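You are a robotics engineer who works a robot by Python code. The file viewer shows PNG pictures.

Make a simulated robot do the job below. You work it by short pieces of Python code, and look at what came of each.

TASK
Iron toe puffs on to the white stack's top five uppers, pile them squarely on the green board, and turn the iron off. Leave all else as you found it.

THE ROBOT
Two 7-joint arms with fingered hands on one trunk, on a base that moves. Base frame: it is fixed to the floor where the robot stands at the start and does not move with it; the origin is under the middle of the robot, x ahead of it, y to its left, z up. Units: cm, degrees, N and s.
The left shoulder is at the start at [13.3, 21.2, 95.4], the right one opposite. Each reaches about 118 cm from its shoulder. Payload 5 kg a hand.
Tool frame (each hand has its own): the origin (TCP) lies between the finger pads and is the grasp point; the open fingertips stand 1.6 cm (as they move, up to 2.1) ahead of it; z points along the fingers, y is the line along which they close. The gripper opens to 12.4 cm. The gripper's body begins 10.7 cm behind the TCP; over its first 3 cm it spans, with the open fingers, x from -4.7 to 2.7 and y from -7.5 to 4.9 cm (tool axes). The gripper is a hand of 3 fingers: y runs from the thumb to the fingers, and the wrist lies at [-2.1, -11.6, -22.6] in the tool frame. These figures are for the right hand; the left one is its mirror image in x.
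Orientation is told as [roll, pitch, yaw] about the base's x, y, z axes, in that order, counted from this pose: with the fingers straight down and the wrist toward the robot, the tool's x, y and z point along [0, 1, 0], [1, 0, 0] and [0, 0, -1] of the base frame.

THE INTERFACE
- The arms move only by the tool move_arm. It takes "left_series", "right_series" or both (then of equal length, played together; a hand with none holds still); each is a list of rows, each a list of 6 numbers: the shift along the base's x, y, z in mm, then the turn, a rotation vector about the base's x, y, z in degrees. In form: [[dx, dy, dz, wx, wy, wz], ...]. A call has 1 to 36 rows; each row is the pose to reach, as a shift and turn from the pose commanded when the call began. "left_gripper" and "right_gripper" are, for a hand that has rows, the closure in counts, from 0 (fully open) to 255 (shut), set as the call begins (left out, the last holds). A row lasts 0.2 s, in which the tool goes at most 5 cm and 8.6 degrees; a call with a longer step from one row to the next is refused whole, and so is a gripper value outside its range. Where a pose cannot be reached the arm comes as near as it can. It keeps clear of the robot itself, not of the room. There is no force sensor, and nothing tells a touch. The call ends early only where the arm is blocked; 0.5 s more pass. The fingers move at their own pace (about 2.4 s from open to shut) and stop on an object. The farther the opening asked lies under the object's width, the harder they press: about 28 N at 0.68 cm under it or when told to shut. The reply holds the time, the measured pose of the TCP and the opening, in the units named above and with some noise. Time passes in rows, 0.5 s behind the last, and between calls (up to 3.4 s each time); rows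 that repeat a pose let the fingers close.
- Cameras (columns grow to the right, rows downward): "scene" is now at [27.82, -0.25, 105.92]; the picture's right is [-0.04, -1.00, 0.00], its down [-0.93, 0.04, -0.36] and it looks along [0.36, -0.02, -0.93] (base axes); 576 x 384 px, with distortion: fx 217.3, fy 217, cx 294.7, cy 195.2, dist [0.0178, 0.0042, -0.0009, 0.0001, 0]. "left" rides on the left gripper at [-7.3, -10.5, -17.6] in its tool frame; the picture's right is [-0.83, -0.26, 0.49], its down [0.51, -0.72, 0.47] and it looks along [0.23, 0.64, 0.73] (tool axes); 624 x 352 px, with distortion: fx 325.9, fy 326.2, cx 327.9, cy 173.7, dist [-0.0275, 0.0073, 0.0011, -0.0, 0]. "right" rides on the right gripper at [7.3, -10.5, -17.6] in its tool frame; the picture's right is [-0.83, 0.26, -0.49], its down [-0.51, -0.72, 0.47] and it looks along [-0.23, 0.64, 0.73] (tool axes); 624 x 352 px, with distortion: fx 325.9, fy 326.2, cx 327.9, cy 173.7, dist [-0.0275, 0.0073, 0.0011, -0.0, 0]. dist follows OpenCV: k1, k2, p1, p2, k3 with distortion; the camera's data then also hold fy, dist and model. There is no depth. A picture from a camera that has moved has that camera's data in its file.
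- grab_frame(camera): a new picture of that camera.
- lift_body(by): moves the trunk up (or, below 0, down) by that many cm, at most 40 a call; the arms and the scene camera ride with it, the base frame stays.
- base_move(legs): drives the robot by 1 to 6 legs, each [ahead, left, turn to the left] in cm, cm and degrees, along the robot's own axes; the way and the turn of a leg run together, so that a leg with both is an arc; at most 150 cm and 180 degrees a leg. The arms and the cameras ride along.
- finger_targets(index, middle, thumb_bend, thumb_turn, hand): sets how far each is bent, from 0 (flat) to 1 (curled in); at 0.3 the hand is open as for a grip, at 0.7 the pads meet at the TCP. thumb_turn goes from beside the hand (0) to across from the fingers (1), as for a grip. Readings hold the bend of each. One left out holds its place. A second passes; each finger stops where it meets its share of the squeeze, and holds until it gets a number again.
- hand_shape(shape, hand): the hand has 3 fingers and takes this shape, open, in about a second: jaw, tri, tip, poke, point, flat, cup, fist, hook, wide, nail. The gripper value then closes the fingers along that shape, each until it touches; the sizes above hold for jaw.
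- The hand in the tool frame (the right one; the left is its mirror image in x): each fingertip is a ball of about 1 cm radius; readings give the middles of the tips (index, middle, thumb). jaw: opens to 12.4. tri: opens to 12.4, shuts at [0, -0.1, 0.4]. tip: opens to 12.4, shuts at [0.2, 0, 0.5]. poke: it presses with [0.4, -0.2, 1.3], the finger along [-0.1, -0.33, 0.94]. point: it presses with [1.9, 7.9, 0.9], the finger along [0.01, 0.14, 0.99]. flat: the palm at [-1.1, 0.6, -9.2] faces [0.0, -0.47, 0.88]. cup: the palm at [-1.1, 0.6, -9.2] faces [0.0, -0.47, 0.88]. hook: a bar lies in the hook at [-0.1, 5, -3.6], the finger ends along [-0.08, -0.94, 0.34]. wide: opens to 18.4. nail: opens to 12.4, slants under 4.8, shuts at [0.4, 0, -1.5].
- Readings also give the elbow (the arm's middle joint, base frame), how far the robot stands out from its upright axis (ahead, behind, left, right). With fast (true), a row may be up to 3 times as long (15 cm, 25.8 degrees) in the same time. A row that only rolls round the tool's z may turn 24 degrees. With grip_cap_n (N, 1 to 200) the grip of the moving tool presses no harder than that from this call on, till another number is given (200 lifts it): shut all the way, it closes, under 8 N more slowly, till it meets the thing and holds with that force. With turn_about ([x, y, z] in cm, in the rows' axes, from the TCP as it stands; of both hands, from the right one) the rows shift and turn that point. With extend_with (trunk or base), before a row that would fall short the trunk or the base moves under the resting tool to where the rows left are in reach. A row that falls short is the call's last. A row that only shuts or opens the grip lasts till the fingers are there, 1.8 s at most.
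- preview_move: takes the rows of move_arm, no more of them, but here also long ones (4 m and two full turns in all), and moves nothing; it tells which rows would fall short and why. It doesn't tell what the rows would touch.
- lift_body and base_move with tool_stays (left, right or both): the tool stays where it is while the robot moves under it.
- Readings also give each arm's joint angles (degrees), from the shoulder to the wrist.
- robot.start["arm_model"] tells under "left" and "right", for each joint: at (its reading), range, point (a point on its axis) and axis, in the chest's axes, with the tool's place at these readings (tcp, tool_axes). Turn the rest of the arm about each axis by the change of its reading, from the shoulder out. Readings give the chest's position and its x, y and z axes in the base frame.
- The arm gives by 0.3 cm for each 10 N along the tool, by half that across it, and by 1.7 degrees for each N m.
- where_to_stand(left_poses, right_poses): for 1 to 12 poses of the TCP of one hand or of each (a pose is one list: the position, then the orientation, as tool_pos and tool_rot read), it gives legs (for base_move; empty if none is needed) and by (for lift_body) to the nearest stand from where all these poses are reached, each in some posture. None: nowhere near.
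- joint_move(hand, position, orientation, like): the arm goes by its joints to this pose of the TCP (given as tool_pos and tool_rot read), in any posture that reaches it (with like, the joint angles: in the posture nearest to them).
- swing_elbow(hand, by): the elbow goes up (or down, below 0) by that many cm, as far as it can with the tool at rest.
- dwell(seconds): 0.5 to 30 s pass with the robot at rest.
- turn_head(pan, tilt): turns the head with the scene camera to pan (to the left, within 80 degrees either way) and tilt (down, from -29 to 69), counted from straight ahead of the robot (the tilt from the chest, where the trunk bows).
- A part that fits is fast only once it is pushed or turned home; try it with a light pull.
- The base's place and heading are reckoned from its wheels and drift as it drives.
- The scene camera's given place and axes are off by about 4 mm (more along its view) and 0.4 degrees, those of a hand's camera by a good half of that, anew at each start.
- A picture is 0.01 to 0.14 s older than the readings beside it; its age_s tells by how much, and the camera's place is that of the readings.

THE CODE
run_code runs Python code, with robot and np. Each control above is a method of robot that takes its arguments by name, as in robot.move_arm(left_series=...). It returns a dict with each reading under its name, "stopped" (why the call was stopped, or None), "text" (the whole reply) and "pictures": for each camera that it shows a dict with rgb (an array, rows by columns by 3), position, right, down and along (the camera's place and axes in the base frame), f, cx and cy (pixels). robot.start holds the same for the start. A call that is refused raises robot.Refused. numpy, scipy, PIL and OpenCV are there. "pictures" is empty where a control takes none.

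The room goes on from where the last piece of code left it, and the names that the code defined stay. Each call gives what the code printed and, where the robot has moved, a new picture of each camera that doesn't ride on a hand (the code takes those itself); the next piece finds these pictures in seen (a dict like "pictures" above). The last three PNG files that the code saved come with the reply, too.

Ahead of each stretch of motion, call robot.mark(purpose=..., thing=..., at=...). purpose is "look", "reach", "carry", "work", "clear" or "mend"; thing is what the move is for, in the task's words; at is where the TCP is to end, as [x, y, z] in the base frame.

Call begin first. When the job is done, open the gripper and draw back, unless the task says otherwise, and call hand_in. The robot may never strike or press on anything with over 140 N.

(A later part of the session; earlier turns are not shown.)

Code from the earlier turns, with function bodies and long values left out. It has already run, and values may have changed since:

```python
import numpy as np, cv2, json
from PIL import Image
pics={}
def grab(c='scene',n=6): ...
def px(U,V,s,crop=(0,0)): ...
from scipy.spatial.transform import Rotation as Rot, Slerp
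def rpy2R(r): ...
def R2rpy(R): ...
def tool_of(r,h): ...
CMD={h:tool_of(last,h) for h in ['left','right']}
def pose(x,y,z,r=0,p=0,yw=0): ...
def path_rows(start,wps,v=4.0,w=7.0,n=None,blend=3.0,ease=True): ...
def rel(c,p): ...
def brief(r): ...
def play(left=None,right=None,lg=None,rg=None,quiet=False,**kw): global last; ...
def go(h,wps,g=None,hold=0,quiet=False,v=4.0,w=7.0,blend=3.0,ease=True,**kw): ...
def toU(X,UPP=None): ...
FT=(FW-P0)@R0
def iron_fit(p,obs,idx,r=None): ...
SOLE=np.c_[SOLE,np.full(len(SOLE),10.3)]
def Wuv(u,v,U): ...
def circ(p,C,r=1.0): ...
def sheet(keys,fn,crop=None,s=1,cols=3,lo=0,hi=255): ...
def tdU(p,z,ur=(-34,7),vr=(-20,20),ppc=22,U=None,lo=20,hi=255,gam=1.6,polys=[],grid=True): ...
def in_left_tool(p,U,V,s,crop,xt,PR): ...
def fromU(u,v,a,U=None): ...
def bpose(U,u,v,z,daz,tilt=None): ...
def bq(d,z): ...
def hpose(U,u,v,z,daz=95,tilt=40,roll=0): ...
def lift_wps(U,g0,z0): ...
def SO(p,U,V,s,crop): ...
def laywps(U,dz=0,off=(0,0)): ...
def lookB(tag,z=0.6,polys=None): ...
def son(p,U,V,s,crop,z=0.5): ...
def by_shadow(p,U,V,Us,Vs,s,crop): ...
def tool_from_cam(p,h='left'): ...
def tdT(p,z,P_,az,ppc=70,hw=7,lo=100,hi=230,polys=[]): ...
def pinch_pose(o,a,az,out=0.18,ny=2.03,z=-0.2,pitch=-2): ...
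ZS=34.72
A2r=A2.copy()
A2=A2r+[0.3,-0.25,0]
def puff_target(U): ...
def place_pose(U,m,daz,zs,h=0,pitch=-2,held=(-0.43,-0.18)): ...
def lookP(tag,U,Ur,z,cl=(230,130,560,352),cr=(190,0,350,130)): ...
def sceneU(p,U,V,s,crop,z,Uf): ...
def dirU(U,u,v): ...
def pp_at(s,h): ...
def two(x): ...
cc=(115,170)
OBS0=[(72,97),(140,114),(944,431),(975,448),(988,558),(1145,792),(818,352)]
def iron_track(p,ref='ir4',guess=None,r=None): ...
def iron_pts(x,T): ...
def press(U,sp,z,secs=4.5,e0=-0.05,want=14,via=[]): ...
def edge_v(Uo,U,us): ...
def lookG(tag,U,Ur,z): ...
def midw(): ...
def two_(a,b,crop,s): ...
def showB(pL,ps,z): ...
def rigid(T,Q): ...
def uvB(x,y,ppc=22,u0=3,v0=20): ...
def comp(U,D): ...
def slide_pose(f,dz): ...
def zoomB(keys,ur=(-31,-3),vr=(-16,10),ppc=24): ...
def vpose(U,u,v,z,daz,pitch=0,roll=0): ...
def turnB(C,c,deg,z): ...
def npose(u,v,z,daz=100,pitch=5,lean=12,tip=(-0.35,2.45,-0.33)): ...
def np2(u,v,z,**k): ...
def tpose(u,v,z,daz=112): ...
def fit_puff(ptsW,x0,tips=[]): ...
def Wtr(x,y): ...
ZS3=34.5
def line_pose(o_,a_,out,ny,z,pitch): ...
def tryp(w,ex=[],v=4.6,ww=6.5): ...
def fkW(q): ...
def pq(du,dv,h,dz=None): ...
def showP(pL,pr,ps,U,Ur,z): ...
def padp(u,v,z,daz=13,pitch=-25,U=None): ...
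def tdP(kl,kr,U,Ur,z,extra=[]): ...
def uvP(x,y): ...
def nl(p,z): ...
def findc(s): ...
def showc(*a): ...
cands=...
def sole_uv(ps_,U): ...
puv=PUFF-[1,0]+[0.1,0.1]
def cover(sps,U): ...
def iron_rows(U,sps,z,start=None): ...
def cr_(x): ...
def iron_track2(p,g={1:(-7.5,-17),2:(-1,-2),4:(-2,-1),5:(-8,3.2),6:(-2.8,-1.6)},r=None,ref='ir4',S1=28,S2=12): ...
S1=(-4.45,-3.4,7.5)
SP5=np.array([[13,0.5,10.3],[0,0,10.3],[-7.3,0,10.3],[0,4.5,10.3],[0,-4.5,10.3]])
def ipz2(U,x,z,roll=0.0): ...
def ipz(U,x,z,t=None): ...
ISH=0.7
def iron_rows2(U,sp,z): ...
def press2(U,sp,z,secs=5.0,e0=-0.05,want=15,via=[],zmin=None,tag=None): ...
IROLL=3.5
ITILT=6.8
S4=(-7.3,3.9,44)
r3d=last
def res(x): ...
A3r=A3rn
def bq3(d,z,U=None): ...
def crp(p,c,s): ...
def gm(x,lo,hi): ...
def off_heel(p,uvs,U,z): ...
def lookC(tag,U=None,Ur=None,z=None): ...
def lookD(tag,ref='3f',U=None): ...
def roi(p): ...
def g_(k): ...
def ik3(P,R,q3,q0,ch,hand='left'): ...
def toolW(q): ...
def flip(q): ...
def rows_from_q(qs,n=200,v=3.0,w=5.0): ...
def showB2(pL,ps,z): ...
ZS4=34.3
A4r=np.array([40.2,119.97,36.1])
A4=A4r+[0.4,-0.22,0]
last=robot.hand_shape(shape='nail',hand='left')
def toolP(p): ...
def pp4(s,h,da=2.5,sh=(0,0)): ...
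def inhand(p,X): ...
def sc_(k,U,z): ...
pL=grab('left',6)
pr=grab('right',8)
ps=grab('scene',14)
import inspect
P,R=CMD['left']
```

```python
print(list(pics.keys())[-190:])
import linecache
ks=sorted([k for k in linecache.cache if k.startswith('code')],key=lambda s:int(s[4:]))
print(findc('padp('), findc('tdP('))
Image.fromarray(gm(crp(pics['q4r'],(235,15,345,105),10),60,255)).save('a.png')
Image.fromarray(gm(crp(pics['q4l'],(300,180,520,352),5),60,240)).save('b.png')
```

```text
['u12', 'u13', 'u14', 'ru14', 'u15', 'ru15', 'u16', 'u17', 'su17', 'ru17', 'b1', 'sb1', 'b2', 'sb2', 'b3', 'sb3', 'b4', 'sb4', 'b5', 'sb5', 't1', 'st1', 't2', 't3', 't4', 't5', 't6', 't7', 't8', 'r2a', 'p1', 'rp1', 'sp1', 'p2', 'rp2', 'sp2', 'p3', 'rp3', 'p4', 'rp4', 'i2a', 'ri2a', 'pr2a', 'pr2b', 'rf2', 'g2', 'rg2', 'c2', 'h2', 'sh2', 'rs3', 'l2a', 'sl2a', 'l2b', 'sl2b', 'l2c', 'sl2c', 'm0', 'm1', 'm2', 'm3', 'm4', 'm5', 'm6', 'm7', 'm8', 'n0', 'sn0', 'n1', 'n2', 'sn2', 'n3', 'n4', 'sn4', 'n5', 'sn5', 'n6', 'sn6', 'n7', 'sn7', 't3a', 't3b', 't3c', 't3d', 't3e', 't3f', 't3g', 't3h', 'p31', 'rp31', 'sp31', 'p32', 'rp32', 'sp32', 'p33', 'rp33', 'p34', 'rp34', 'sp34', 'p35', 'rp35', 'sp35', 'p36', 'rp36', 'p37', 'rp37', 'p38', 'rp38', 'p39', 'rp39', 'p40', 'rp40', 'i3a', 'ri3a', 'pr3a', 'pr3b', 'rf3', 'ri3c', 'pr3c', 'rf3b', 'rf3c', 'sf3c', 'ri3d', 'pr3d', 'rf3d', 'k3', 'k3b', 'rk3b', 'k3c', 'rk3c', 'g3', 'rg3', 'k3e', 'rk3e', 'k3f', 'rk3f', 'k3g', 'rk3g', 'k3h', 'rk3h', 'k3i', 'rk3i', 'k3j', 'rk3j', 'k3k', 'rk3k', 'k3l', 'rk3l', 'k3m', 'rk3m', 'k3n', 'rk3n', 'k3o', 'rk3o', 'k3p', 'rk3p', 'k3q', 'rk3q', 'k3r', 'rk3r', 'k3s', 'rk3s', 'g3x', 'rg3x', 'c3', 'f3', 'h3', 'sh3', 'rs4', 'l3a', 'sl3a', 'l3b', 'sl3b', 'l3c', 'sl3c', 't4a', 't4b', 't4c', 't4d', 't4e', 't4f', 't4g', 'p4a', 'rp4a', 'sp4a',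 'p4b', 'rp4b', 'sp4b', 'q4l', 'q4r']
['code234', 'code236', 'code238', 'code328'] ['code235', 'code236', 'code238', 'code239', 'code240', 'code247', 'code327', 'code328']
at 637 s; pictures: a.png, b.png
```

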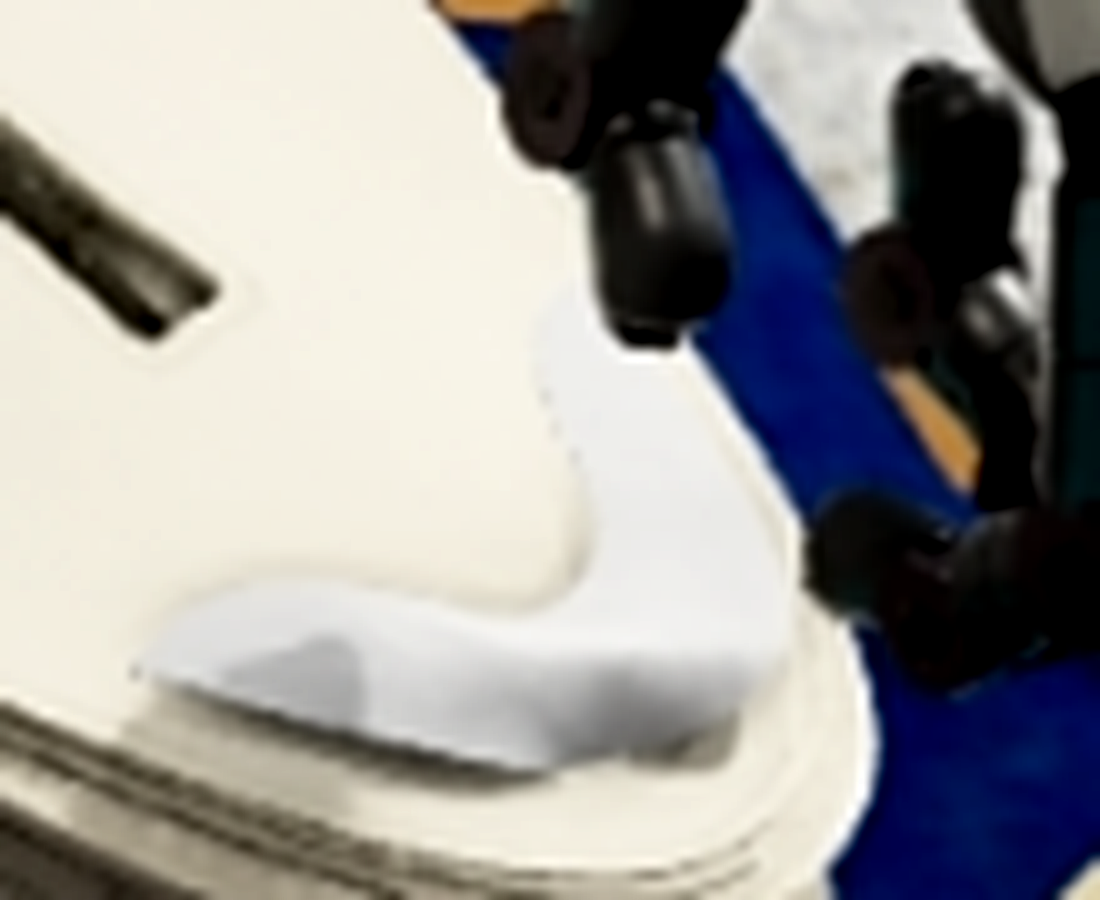

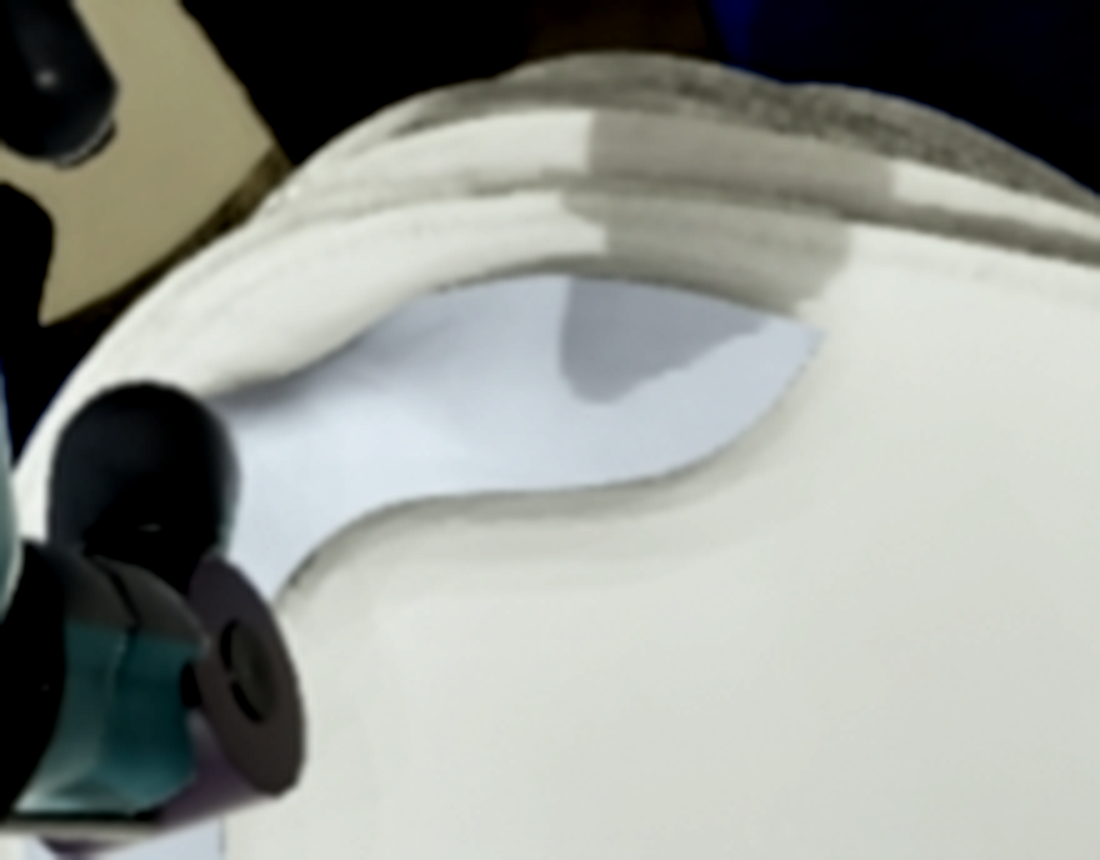

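```python
Image.fromarray(np.hstack([gm(crp(pics[k],(235,15,345,105),6),60,255) for k in ['rp4','rp33','q4r']])).save('a.png')
Image.fromarray(np.hstack([gm(crp(pics[k],(250,150,560,352),2),60,240) for k in ['p4','p33','q4l']])).save('b.png')
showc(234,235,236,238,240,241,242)
```

```text
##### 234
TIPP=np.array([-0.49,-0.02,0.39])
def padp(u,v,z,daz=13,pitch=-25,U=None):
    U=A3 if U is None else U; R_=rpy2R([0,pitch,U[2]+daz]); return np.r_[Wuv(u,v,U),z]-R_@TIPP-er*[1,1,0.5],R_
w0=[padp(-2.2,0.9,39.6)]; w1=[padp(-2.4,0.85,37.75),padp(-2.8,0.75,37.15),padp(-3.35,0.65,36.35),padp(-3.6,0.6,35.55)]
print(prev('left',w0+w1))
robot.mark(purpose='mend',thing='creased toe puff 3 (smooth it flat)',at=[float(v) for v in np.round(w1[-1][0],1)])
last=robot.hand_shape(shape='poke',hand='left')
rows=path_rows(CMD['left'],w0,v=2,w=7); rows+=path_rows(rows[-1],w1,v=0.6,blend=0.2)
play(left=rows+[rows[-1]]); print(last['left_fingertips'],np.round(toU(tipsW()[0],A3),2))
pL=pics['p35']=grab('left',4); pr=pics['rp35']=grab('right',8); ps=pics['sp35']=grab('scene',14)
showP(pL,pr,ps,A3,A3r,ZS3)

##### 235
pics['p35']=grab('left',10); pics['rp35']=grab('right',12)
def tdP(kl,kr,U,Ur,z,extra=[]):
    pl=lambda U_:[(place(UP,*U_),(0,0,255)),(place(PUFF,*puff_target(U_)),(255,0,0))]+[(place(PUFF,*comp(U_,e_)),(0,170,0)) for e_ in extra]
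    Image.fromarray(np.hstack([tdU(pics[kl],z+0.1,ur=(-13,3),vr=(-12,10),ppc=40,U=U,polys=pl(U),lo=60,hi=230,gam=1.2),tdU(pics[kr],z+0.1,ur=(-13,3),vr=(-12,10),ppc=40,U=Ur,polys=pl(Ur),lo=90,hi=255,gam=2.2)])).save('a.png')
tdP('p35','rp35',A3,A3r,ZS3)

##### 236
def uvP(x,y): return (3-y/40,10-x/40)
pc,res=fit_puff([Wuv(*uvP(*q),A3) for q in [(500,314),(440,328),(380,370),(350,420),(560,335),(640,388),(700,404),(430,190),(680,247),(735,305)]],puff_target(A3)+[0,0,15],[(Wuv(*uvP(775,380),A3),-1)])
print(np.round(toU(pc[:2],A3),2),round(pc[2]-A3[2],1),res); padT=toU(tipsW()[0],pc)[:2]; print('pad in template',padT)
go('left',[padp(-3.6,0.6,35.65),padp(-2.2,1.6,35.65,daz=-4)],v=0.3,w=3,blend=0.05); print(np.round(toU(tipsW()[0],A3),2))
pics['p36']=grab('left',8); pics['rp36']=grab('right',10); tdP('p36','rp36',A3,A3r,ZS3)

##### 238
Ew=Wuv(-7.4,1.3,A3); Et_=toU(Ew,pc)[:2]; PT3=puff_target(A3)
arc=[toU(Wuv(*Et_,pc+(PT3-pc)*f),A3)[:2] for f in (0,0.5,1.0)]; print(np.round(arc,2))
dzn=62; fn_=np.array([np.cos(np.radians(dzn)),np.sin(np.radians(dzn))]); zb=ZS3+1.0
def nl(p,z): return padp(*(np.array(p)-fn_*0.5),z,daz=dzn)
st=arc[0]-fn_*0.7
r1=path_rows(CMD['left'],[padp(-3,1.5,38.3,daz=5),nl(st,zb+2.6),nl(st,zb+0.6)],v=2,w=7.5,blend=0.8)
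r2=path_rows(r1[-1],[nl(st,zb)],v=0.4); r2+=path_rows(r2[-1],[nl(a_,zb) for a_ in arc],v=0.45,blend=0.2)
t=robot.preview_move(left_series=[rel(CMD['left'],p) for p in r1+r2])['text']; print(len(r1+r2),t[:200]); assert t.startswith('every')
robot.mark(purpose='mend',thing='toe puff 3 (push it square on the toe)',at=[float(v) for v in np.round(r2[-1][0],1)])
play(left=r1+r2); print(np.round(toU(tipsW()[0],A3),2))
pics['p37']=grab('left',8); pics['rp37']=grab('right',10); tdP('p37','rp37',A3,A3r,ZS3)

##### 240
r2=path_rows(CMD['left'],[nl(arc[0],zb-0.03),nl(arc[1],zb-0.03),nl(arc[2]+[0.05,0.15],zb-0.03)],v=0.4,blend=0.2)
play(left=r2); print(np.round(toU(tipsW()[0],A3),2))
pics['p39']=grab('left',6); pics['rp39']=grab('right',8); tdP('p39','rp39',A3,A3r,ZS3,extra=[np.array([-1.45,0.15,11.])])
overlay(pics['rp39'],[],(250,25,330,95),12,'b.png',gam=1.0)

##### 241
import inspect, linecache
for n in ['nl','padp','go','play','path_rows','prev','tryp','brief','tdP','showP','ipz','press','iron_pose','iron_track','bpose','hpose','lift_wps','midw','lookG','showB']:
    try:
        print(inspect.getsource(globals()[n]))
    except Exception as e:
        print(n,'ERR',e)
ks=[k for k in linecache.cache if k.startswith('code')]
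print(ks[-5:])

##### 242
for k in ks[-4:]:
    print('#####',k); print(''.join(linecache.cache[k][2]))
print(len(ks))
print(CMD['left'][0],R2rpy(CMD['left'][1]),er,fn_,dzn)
at 637 s; pictures: a.png, b.png
```

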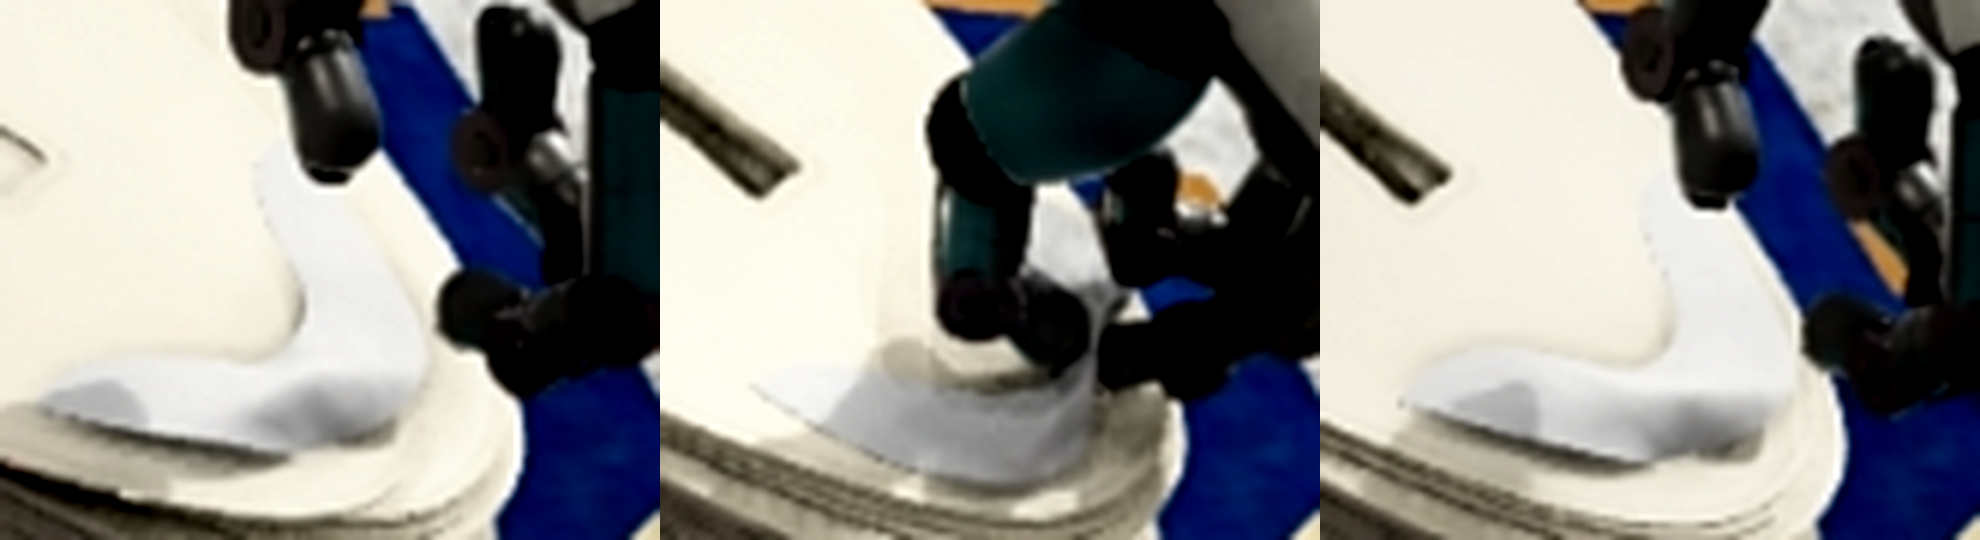

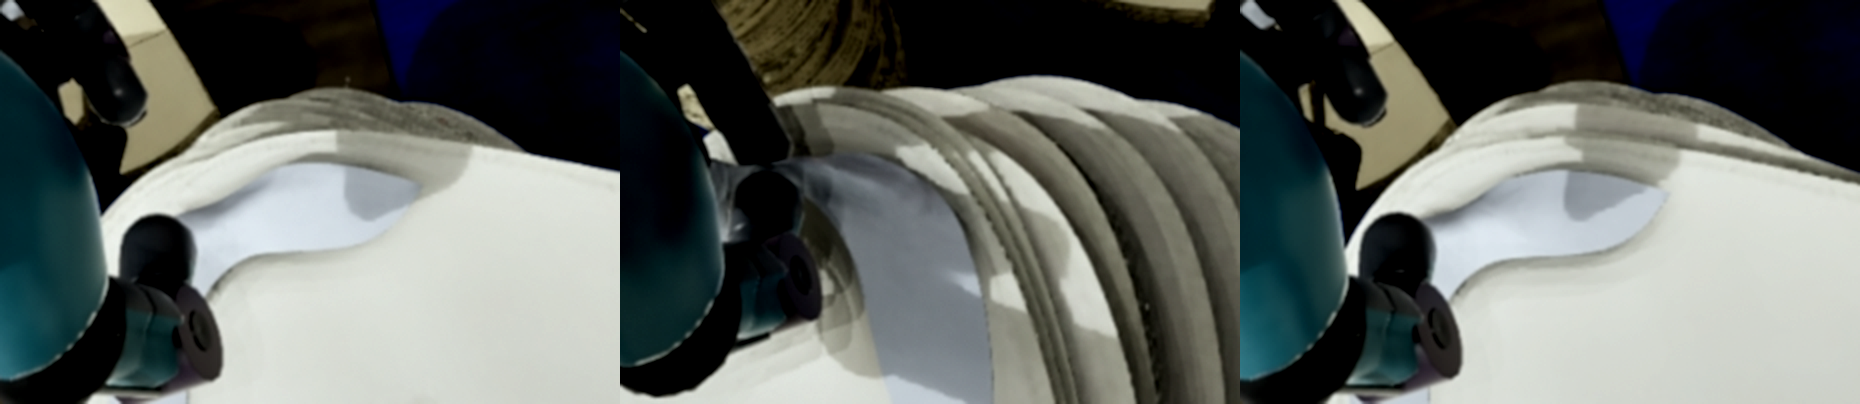

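```python
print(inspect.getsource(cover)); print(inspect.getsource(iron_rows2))
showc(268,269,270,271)
print(ITILT,ISH,IROLL,S4,np.round(SOLE[::4],1).tolist())
print([ (np.round(c[0],1),np.round(R2rpy(c[1]),0)) for c in cands['A']])
Image.fromarray(np.hstack([tdU(pics[k],z_+0.1,ur=(-11,3),vr=(-10,10),ppc=32,U=U_,lo=120,hi=255,gam=2.5) for k,U_,z_ in [('rf2',A2r,34.7),('rf3',A3r,ZS3),('rf3d',A3r,ZS3)]])).save('a.png')
Image.fromarray(np.vstack([np.hstack([cr_(pics['pr3a']['rgb']),cr_(pics['pr3d']['rgb'])]),np.hstack([cr_(pics['ir4']['rgb']),cr_(pics['q4r']['rgb'])])])).save('b.png')
```

```text
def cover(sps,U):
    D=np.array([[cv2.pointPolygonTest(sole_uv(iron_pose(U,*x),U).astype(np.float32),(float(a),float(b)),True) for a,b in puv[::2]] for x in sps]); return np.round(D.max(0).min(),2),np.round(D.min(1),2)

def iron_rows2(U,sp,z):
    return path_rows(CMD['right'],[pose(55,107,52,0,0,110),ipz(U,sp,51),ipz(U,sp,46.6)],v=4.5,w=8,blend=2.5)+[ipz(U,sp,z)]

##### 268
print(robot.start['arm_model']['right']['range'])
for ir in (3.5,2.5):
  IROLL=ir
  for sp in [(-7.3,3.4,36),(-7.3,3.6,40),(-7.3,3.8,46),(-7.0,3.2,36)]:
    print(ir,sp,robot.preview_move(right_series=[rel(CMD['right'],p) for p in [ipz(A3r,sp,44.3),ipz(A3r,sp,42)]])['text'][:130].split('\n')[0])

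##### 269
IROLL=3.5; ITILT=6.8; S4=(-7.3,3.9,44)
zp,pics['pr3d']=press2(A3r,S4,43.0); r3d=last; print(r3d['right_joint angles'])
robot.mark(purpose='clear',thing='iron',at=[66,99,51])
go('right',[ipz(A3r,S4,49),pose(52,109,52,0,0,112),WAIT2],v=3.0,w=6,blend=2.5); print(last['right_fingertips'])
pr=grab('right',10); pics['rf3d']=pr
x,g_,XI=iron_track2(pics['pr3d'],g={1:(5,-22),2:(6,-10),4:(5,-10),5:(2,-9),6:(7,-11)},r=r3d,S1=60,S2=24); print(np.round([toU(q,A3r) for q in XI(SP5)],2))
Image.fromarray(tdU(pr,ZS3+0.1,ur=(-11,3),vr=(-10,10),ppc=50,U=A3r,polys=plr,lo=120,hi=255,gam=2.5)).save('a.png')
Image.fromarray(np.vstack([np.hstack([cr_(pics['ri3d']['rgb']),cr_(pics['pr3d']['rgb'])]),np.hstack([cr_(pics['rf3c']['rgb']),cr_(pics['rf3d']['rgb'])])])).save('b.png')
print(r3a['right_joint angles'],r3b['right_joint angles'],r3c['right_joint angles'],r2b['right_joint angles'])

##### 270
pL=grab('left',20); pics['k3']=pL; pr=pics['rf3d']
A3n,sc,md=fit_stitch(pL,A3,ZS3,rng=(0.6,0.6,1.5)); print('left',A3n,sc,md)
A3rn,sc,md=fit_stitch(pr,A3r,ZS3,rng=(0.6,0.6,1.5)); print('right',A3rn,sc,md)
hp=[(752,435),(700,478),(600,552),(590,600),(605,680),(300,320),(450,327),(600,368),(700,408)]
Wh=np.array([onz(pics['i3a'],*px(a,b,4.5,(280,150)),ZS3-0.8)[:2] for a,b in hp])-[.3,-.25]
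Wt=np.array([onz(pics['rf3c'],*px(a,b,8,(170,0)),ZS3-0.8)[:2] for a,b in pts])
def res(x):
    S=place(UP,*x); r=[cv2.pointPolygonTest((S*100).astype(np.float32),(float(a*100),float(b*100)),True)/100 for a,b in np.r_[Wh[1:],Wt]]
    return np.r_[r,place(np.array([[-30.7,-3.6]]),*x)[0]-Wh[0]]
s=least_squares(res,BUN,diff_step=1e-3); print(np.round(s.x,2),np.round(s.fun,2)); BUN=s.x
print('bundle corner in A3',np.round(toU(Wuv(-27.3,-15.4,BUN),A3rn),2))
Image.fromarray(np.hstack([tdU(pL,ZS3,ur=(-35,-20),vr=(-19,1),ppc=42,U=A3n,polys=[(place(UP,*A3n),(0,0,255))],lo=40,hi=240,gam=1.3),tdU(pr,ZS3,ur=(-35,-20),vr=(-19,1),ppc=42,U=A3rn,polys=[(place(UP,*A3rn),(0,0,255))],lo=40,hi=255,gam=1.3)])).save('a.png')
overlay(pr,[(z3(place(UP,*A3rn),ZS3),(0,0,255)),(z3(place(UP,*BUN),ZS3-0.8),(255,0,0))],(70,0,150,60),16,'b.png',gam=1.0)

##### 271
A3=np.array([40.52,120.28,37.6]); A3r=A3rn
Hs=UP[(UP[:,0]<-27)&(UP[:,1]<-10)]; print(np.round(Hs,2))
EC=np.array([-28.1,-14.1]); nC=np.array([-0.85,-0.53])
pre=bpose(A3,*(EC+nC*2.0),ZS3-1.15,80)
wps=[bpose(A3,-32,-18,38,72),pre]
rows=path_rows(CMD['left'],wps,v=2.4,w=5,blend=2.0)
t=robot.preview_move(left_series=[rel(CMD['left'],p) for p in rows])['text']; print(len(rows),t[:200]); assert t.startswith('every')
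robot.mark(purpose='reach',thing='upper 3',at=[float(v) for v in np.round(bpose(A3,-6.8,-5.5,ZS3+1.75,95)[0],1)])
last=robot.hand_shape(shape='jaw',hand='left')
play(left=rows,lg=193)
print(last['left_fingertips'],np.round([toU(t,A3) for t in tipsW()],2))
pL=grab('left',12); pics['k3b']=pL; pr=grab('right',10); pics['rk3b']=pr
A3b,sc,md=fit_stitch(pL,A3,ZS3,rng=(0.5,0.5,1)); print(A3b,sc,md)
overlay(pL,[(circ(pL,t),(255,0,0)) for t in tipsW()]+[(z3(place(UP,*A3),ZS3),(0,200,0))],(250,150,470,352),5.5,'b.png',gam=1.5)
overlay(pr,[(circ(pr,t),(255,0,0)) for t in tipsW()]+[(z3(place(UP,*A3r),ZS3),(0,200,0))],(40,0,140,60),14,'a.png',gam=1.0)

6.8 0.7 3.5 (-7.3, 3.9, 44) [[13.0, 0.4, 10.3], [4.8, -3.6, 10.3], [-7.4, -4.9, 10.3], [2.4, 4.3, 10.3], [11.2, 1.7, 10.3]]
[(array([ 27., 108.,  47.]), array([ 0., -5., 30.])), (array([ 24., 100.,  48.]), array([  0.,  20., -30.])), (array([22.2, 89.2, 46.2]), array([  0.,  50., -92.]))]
at 637 s; pictures: a.png, b.png
```

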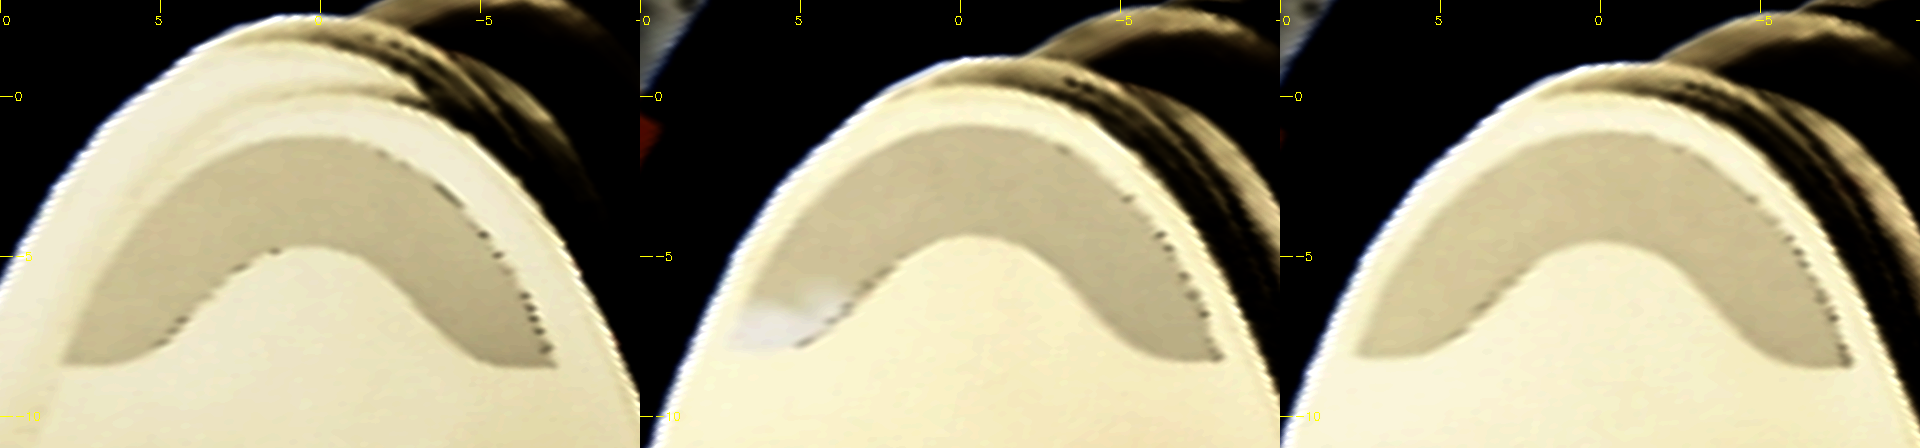

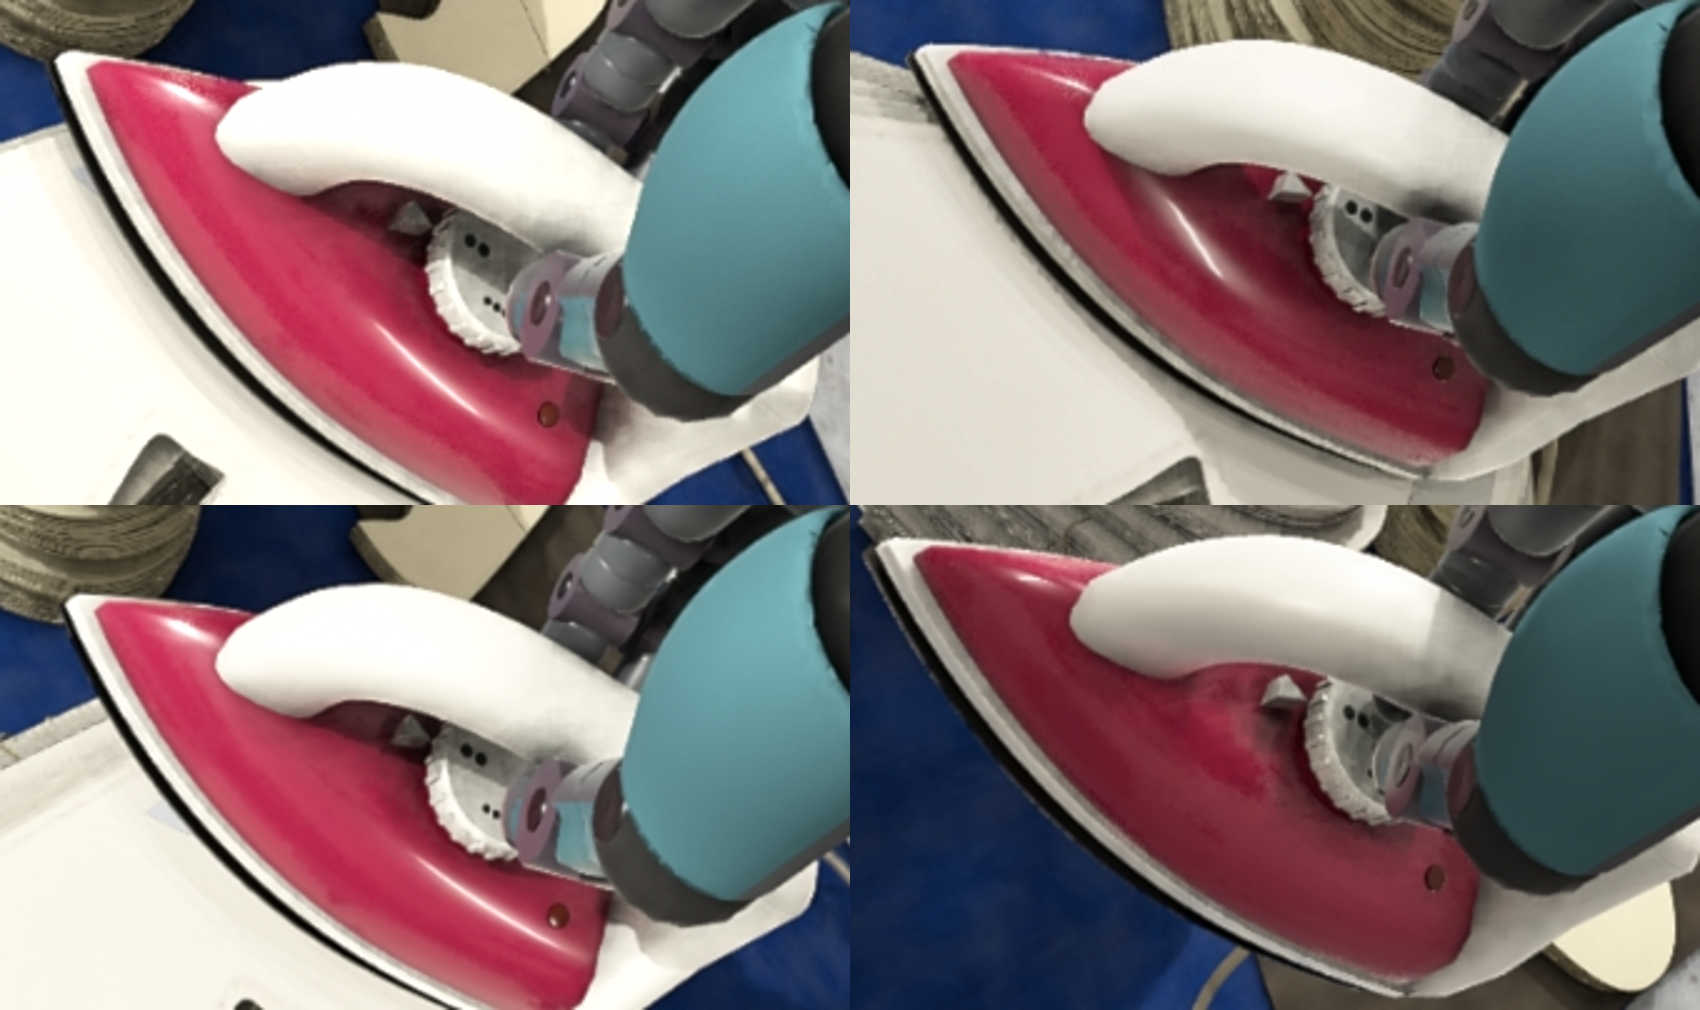

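```python
print(OBS0,cc); print(np.round(FT,2))
ims=[]
for k in ['ir4','pr3d','q4r']:
    im=np.array(Image.fromarray(pics[k]['rgb']).crop((100,150,400,352)).resize((900,606),Image.BICUBIC)).astype(float)
    if k=='q4r': im=np.clip(im*1.25,0,255)
    im=im.astype(np.uint8).copy()
    if k=='ir4':
        for i in [1,2,4,5,6]:
            u,v=px(*OBS0[i],5.5,cc); cv2.circle(im,(int((u+.5-100)*3),int((v+.5-150)*3)),4,(0,255,0),1); cv2.putText(im,str(i),(int((u+.5-100)*3)+5,int((v+.5-150)*3)),0,0.6,(0,255,0),1)
    ims.append(im)
Image.fromarray(np.vstack([np.hstack(ims[:2]),np.hstack([ims[2],ims[2]*0])])).save('a.png')
for sp in [S1,(-5.2,-3.7,13),(-6.0,-4.0,20),(-6.3,-4.0,25),S4]:
    print(sp,cover([sp,S4],A4r),robot.preview_move(right_series=[rel(CMD['right'],p) for p in [pose(55,104,52,0,0,100),ipz(A4r,sp,51),ipz(A4r,sp,44.3),ipz(A4r,sp,41.3)]])['text'][:130].split('\n')[0])
```

```text
[(72, 97), (140, 114), (944, 431), (975, 448), (988, 558), (1145, 792), (818, 352)] (115, 170)
[[12.98  0.55  9.08]
 [12.15  0.55  8.68]
 [ 1.39 -0.2   3.4 ]
 [ 0.89 -0.2   3.4 ]
 [ 0.21 -1.43  3.4 ]
 [-4.01 -2.26  5.61]
 [ 3.12  0.18  3.99]]
(-4.45, -3.4, 7.5) (np.float64(0.21), array([-1.24, -3.89])) right hand would fall short: row 3, 4 (row 3: the arm would meet the other arm; short by 5.4 cm and 0.0 degrees; the last pose is 
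(-5.2, -3.7, 13) (np.float64(-0.43), array([-1.31, -3.89])) right hand would fall short: row 3, 4 (row 3: the arm would meet the other arm; short by 5.7 cm and 0.0 degrees; the last pose is 
(-6.0, -4.0, 20) (np.float64(-0.87), array([-2.65, -3.89])) right hand would fall short: row 3, 4 (row 3: the arm would meet the other arm; short by 5.4 cm and 0.0 degrees; the last pose is 
(-6.3, -4.0, 25) (np.float64(-0.96), array([-3.24, -3.89])) right hand would fall short: row 3, 4 (row 3: the arm would meet the other arm; short by 5.3 cm and 0.0 degrees; the last pose is 
(-7.3, 3.9, 44) (np.float64(-3.89), array([-3.89, -3.89])) right hand would fall short: row 2, 3, 4 (row 2: the arm would meet the other arm; short by 5.3 cm and 3.0 degrees; the last pose
at 637 s; pictures: scene, a.png
```

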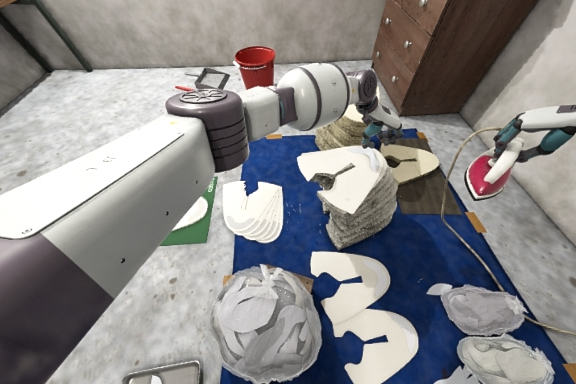

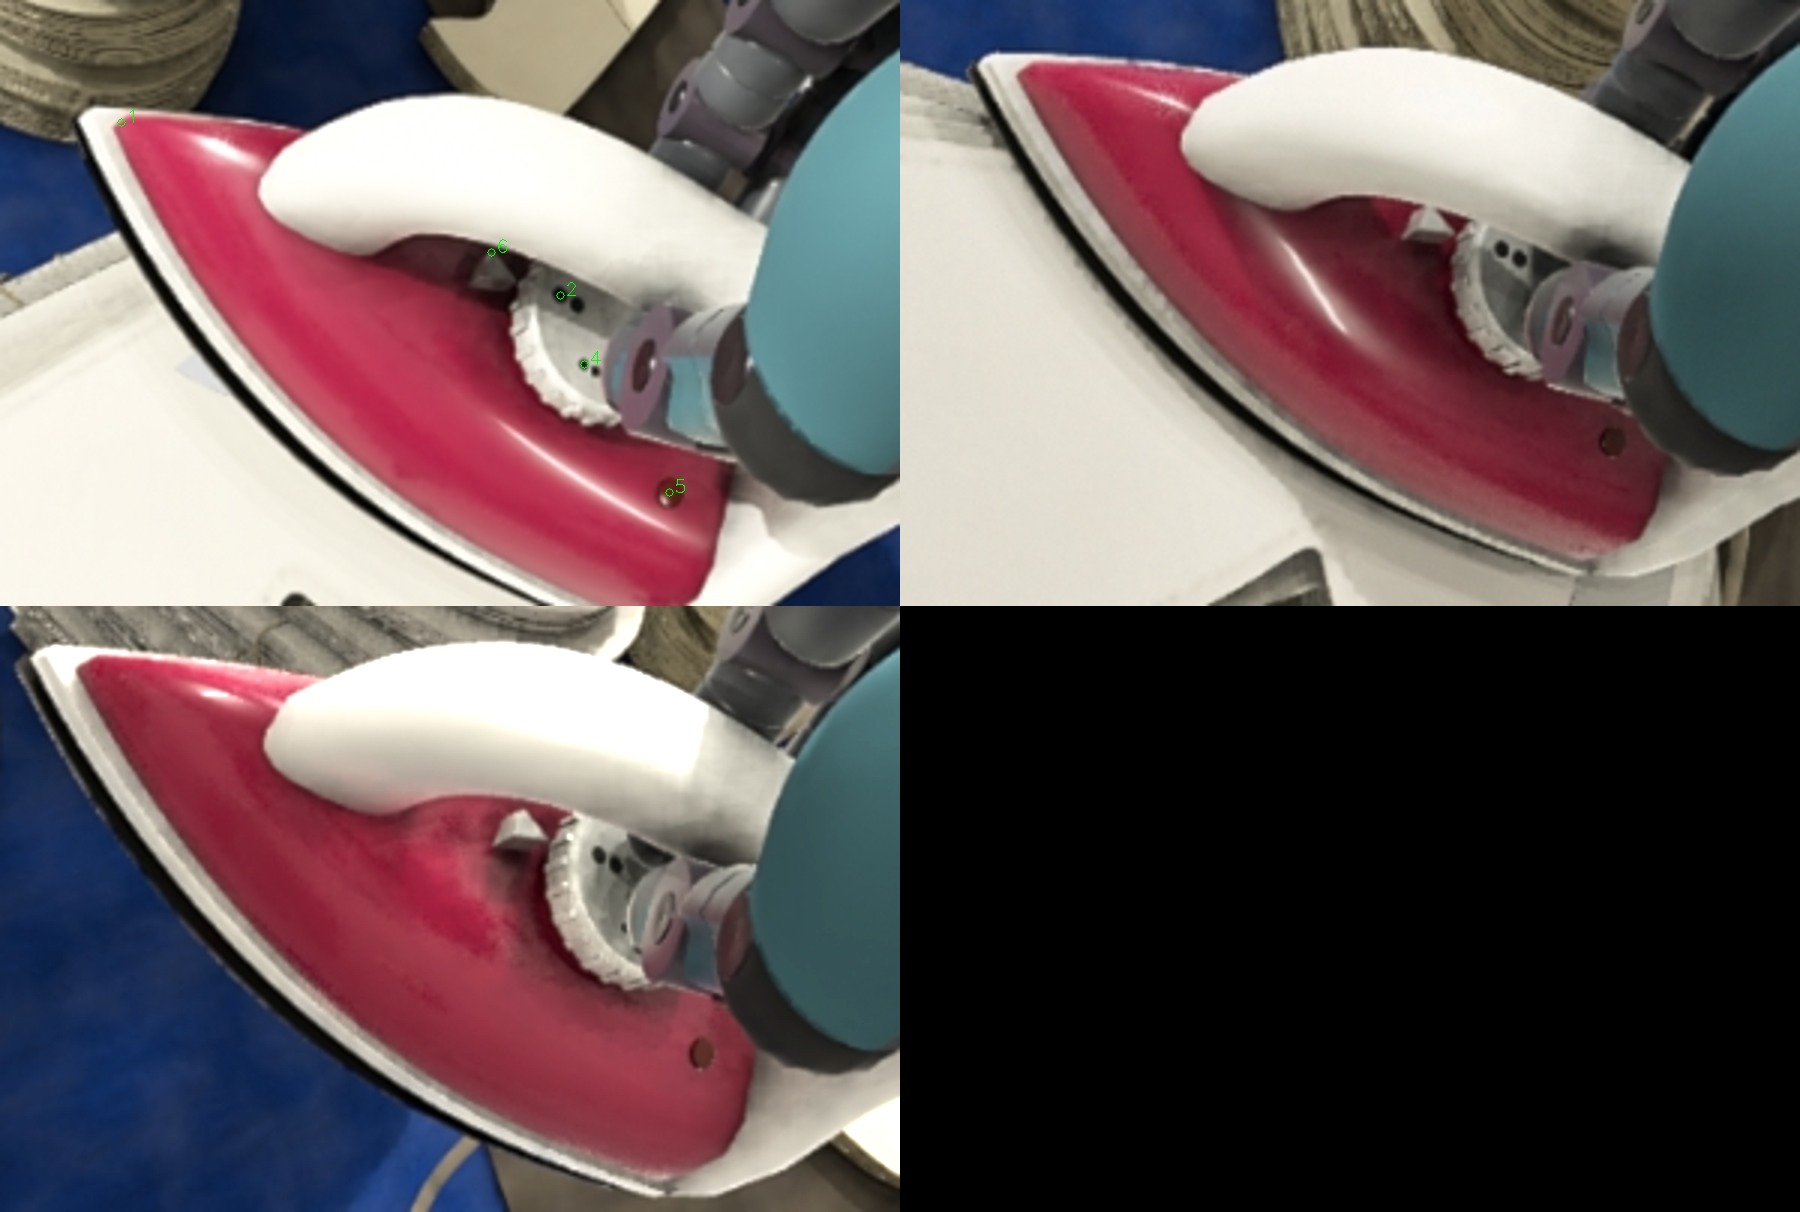

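```python
ref={1:(122,122),2:(560,295),5:(669,492),6:(491,252),4:(584,364)}
def iron_man(p,obs,r):
    idx=list(obs); out=[(OBS0[i][0]+(obs[i][0]-ref[i][0])/3*5.5,OBS0[i][1]+(obs[i][1]-ref[i][1])/3*5.5) for i in idx]
    x,res,XI=iron_fit(p,out,idx,r); print('fit',np.round(x,2),res); return x,XI
xp,XIp=iron_man(pics['pr3d'],{1:(125,69),2:(603,250),5:(712,440),6:(530,207)},r3d); print(np.round([toU(q,A3r) for q in XIp(SP5)],2)); print(r3d['right_tool_pos'] if 'right_tool_pos' in r3d else tool_of(r3d,'right')[0], np.round(toU(tool_of(r3d,'right')[0],A3r),2))
xh,XIh=iron_man(pics['q4r'],{1:(87,56),2:(600,249),5:(702,447),6:(523,206),4:(624,322)},last)
def soleX(x,ps_,T=SP5): return (Rot.from_rotvec(np.radians(x[3:])).apply(T-[0,0,-1.3])+[0,0,-1.3]+x[:3])@ps_[1].T+ps_[0]
for sp in (S1,S4):
    for nm,x in (('pressed',xp),('hanging',xh)): print(sp,nm,np.round([toU(q,A4r) for q in soleX(x,ipz(A4r,sp,42))],2).tolist())
PARK=bpose(A4,-33,-15,44,50)
lw=[pose(31,111,46.5,0,8,-10),pose(24,98,48,0,30,-55),PARK]
ll=path_rows(CMD['left'],lw,v=4,w=7.8,blend=4); print(len(ll))
def prev2(lw,rw):
    L=[rel(CMD['left'],p) for p in lw]; Rr=[rel(CMD['right'],p) for p in rw]
    N=len(L)+len(Rr); L=L+[L[-1]]*len(Rr); Rr=[[0]*6]*(N-len(Rr))+Rr
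    return robot.preview_move(left_series=L,right_series=Rr)['text'].split('\n')[0][:260]
for sp in [S1,(-5.2,-3.7,13),(-6.0,-4.0,20),S4]:
    print(sp,prev2(lw,[pose(55,104,52,0,0,100),ipz(A4r,sp,51),ipz(A4r,sp,44.3),ipz(A4r,sp,41.3)]))
```

```text
fit [-0.32  0.48 -2.11 -4.24  5.45 -3.33] [ 0.1  0.  -0.4  0.1 -0.1 -0.1  0.3  0.2]
[[-15.86  13.82  33.83]
 [ -6.53   4.75  34.09]
 [ -1.11  -0.13  34.24]
 [ -3.52   8.1   34.16]
 [ -9.54   1.41  34.02]]
[31.64, 119.33, 42.29] [-7.25  4.25 42.29]
fit [-0.25  0.27 -2.45 -1.09  8.93 -3.93] [ 0.2  0.2 -0.8 -0.  -0.5 -0.2  0.4 -0.4  0.5  0.4]
(-4.45, -3.4, 7.5) pressed [[-5.28, 9.99, 33.51], [-3.09, -2.83, 33.79], [-1.58, -9.97, 33.95], [1.32, -1.9, 33.83], [-7.49, -3.76, 33.75]]
(-4.45, -3.4, 7.5) hanging [[-6.29, 10.63, 34.65], [-4.05, -2.17, 34.14], [-2.51, -9.3, 33.85], [0.35, -1.22, 33.94], [-8.44, -3.13, 34.34]]
(-7.3, 3.9, 44) pressed [[-15.93, 14.17, 33.51], [-6.54, 5.17, 33.79], [-1.09, 0.32, 33.95], [-3.56, 8.53, 33.83], [-9.53, 1.8, 33.75]]
(-7.3, 3.9, 44) hanging [[-17.13, 14.08, 34.65], [-7.71, 5.13, 34.14], [-2.23, 0.31, 33.85], [-4.74, 8.51, 33.94], [-10.67, 1.75, 34.34]]
17
(-4.45, -3.4, 7.5) every row is in reach
(-5.2, -3.7, 13) every row is in reach
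(-6.0, -4.0, 20) every row is in reach
(-7.3, 3.9, 44) every row is in reach
at 637 s; pictures: scene
```

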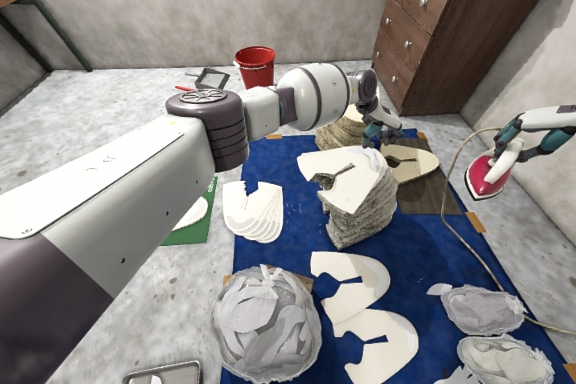

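```python
Rh=tool_of(r3d,'right')[1]; Ri=Rh@Rot.from_rotvec(np.radians(xp[3:])).as_matrix()
zt=Ri.T@np.array([0,0,-1.]); Bq=Rot.align_vectors([zt],[[0,0,1.]])[0]; print(Bq.as_rotvec(degrees=True))
BIAS=Rot.from_rotvec(Bq.as_rotvec()*0.7).as_matrix()
def ipx(U,sp,zs,x):
    Rf=rpy2R([0,0,U[2]+sp[2]]); Rx=Rot.from_rotvec(np.radians(x[3:])).as_matrix(); R_=Rf@BIAS.T@Rx.T
    c=Rx@(np.array([0,0,10.3])-[0,0,-1.3])+[0,0,-1.3]+x[:3]
    return np.r_[Wuv(sp[0],sp[1],U),zs]-R_@c,R_
def cov2(sps,U,x):
    D=np.array([[cv2.pointPolygonTest(np.array([toU(q,U)[:2] for q in soleX(x,ipx(U,sp,34,x),SOLE)]).astype(np.float32),(float(a),float(b)),True) for a,b in puv[::2]] for sp in sps]); return np.round(D.max(0).min(),2),np.round(D.min(1),2)
xm=0.75*xh+0.25*xp
for sps in [[(-4.6,-3.0,8),(-6.3,4.4,40)],[(-4.7,-3.0,7),(-6.0,4.0,38)],[(-4.8,-2.6,7),(-5.8,3.8,38)],[(-4.8,-2.6,6),(-6.2,4.4,42)]]:
    print(sps,cov2(sps,A4r,xm),np.round(ipx(A4r,sps[0],34,xm)[0],1),np.round(R2rpy(ipx(A4r,sps[0],34,xm)[1]),1),prev2(lw,[pose(55,104,52,0,0,100),ipx(A4r,sps[0],42,xm),ipx(A4r,sps[0],33,xm),ipx(A4r,sps[0],36,xm),ipx(A4r,sps[1],36,xm),ipx(A4r,sps[1],33,xm)]))
```

```text
[0.9  1.18 0.  ]
[(-4.6, -3.0, 8), (-6.3, 4.4, 40)] (np.float64(0.34), array([-1.06, -4.31])) [ 37.9 114.4  41.9] [-8.9  0.9 40.2] right hand would fall short: row 8, 9 (row 8: joint 2 at its end (1 is at the shoulder); short by 1.1 cm and 4.0 degrees; the last pose is in reach with the trunk moved by 10.0 cm; with extend_with the robot looks for a place from which the rows are in reach)
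[(-4.7, -3.0, 7), (-6.0, 4.0, 38)] (np.float64(0.49), array([-1.13, -3.98])) [ 37.9 114.3  41.9] [-8.9  0.9 39.2] right hand would fall short: row 8, 9 (row 8: joint 2 at its end (1 is at the shoulder); short by 0.9 cm and 3.0 degrees; the last pose is in reach with the trunk moved by 10.0 cm; with extend_with the robot looks for a place from which the rows are in reach)
[(-4.8, -2.6, 7), (-5.8, 3.8, 38)] (np.float64(0.58), array([-0.88, -3.99])) [ 37.5 114.6  41.9] [-8.9  0.9 39.2] right hand would fall short: row 6, 9 (row 6: joint 2 at its end (1 is at the shoulder); short by 1.5 cm and 0.0 degrees; the last pose is in reach with the trunk moved by 10.0 cm; with extend_with the robot looks for a place from which the rows are in reach)
[(-4.8, -2.6, 6), (-6.2, 4.4, 42)] (np.float64(0.32), array([-1.03, -4.61])) [ 37.5 114.6  41.9] [-8.9  0.9 38.2] right hand would fall short: row 6, 9 (row 6: joint 2 at its end (1 is at the shoulder); short by 2.8 cm and 0.0 degrees; the last pose is in reach with the trunk moved by 10.0 cm; with extend_with the robot looks for a place from which the rows are in reach)
at 637 s; pictures: scene
```

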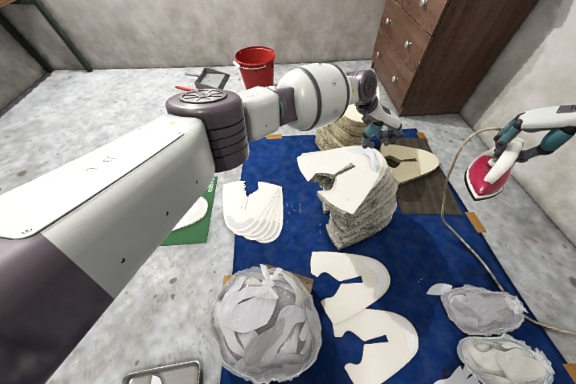

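```python
def testsp(sa,sb,x,U=None):
    U=A4r if U is None else U
    rw=path_rows(CMD['right'],[pose(55,104,52,0,0,100),ipx(U,sa,42,x),ipx(U,sa,33.1,x)],v=6,w=12,ease=False,blend=0.1)+[ipx(U,sa,36,x)]
    rw+=path_rows(rw[-1],[ipx(U,sb,36,x)],v=4,w=10,ease=False)+[ipx(U,sb,34.5,x),ipx(U,sb,33.1,x)]
    return len(rw)+len(lw),prev2(lw,rw)[:110]
for sps in [[(-4.9,-3.3,7),(-5.8,4.0,46)],[(-5.0,-3.4,10),(-5.8,4.0,48)],[(-5.0,-3.4,10),(-6.0,4.2,52)],[(-5.1,-3.6,12),(-5.7,3.9,52)]]:
    print(sps,cov2(sps,A4r,xm),testsp(*sps,xm))
```

```text
[(-4.9, -3.3, 7), (-5.8, 4.0, 46)] (np.float64(0.34), array([-1.05, -5.09])) (20, 'every row is in reach')
[(-5.0, -3.4, 10), (-5.8, 4.0, 48)] (np.float64(0.29), array([-0.69, -5.31])) (20, 'every row is in reach')
[(-5.0, -3.4, 10), (-6.0, 4.2, 52)] (np.float64(0.17), array([-0.69, -5.74])) (21, 'every row is in reach')
[(-5.1, -3.6, 12), (-5.7, 3.9, 52)] (np.float64(0.3), array([-1.01, -5.68])) (20, 'every row is in reach')
at 637 s; pictures: scene
```

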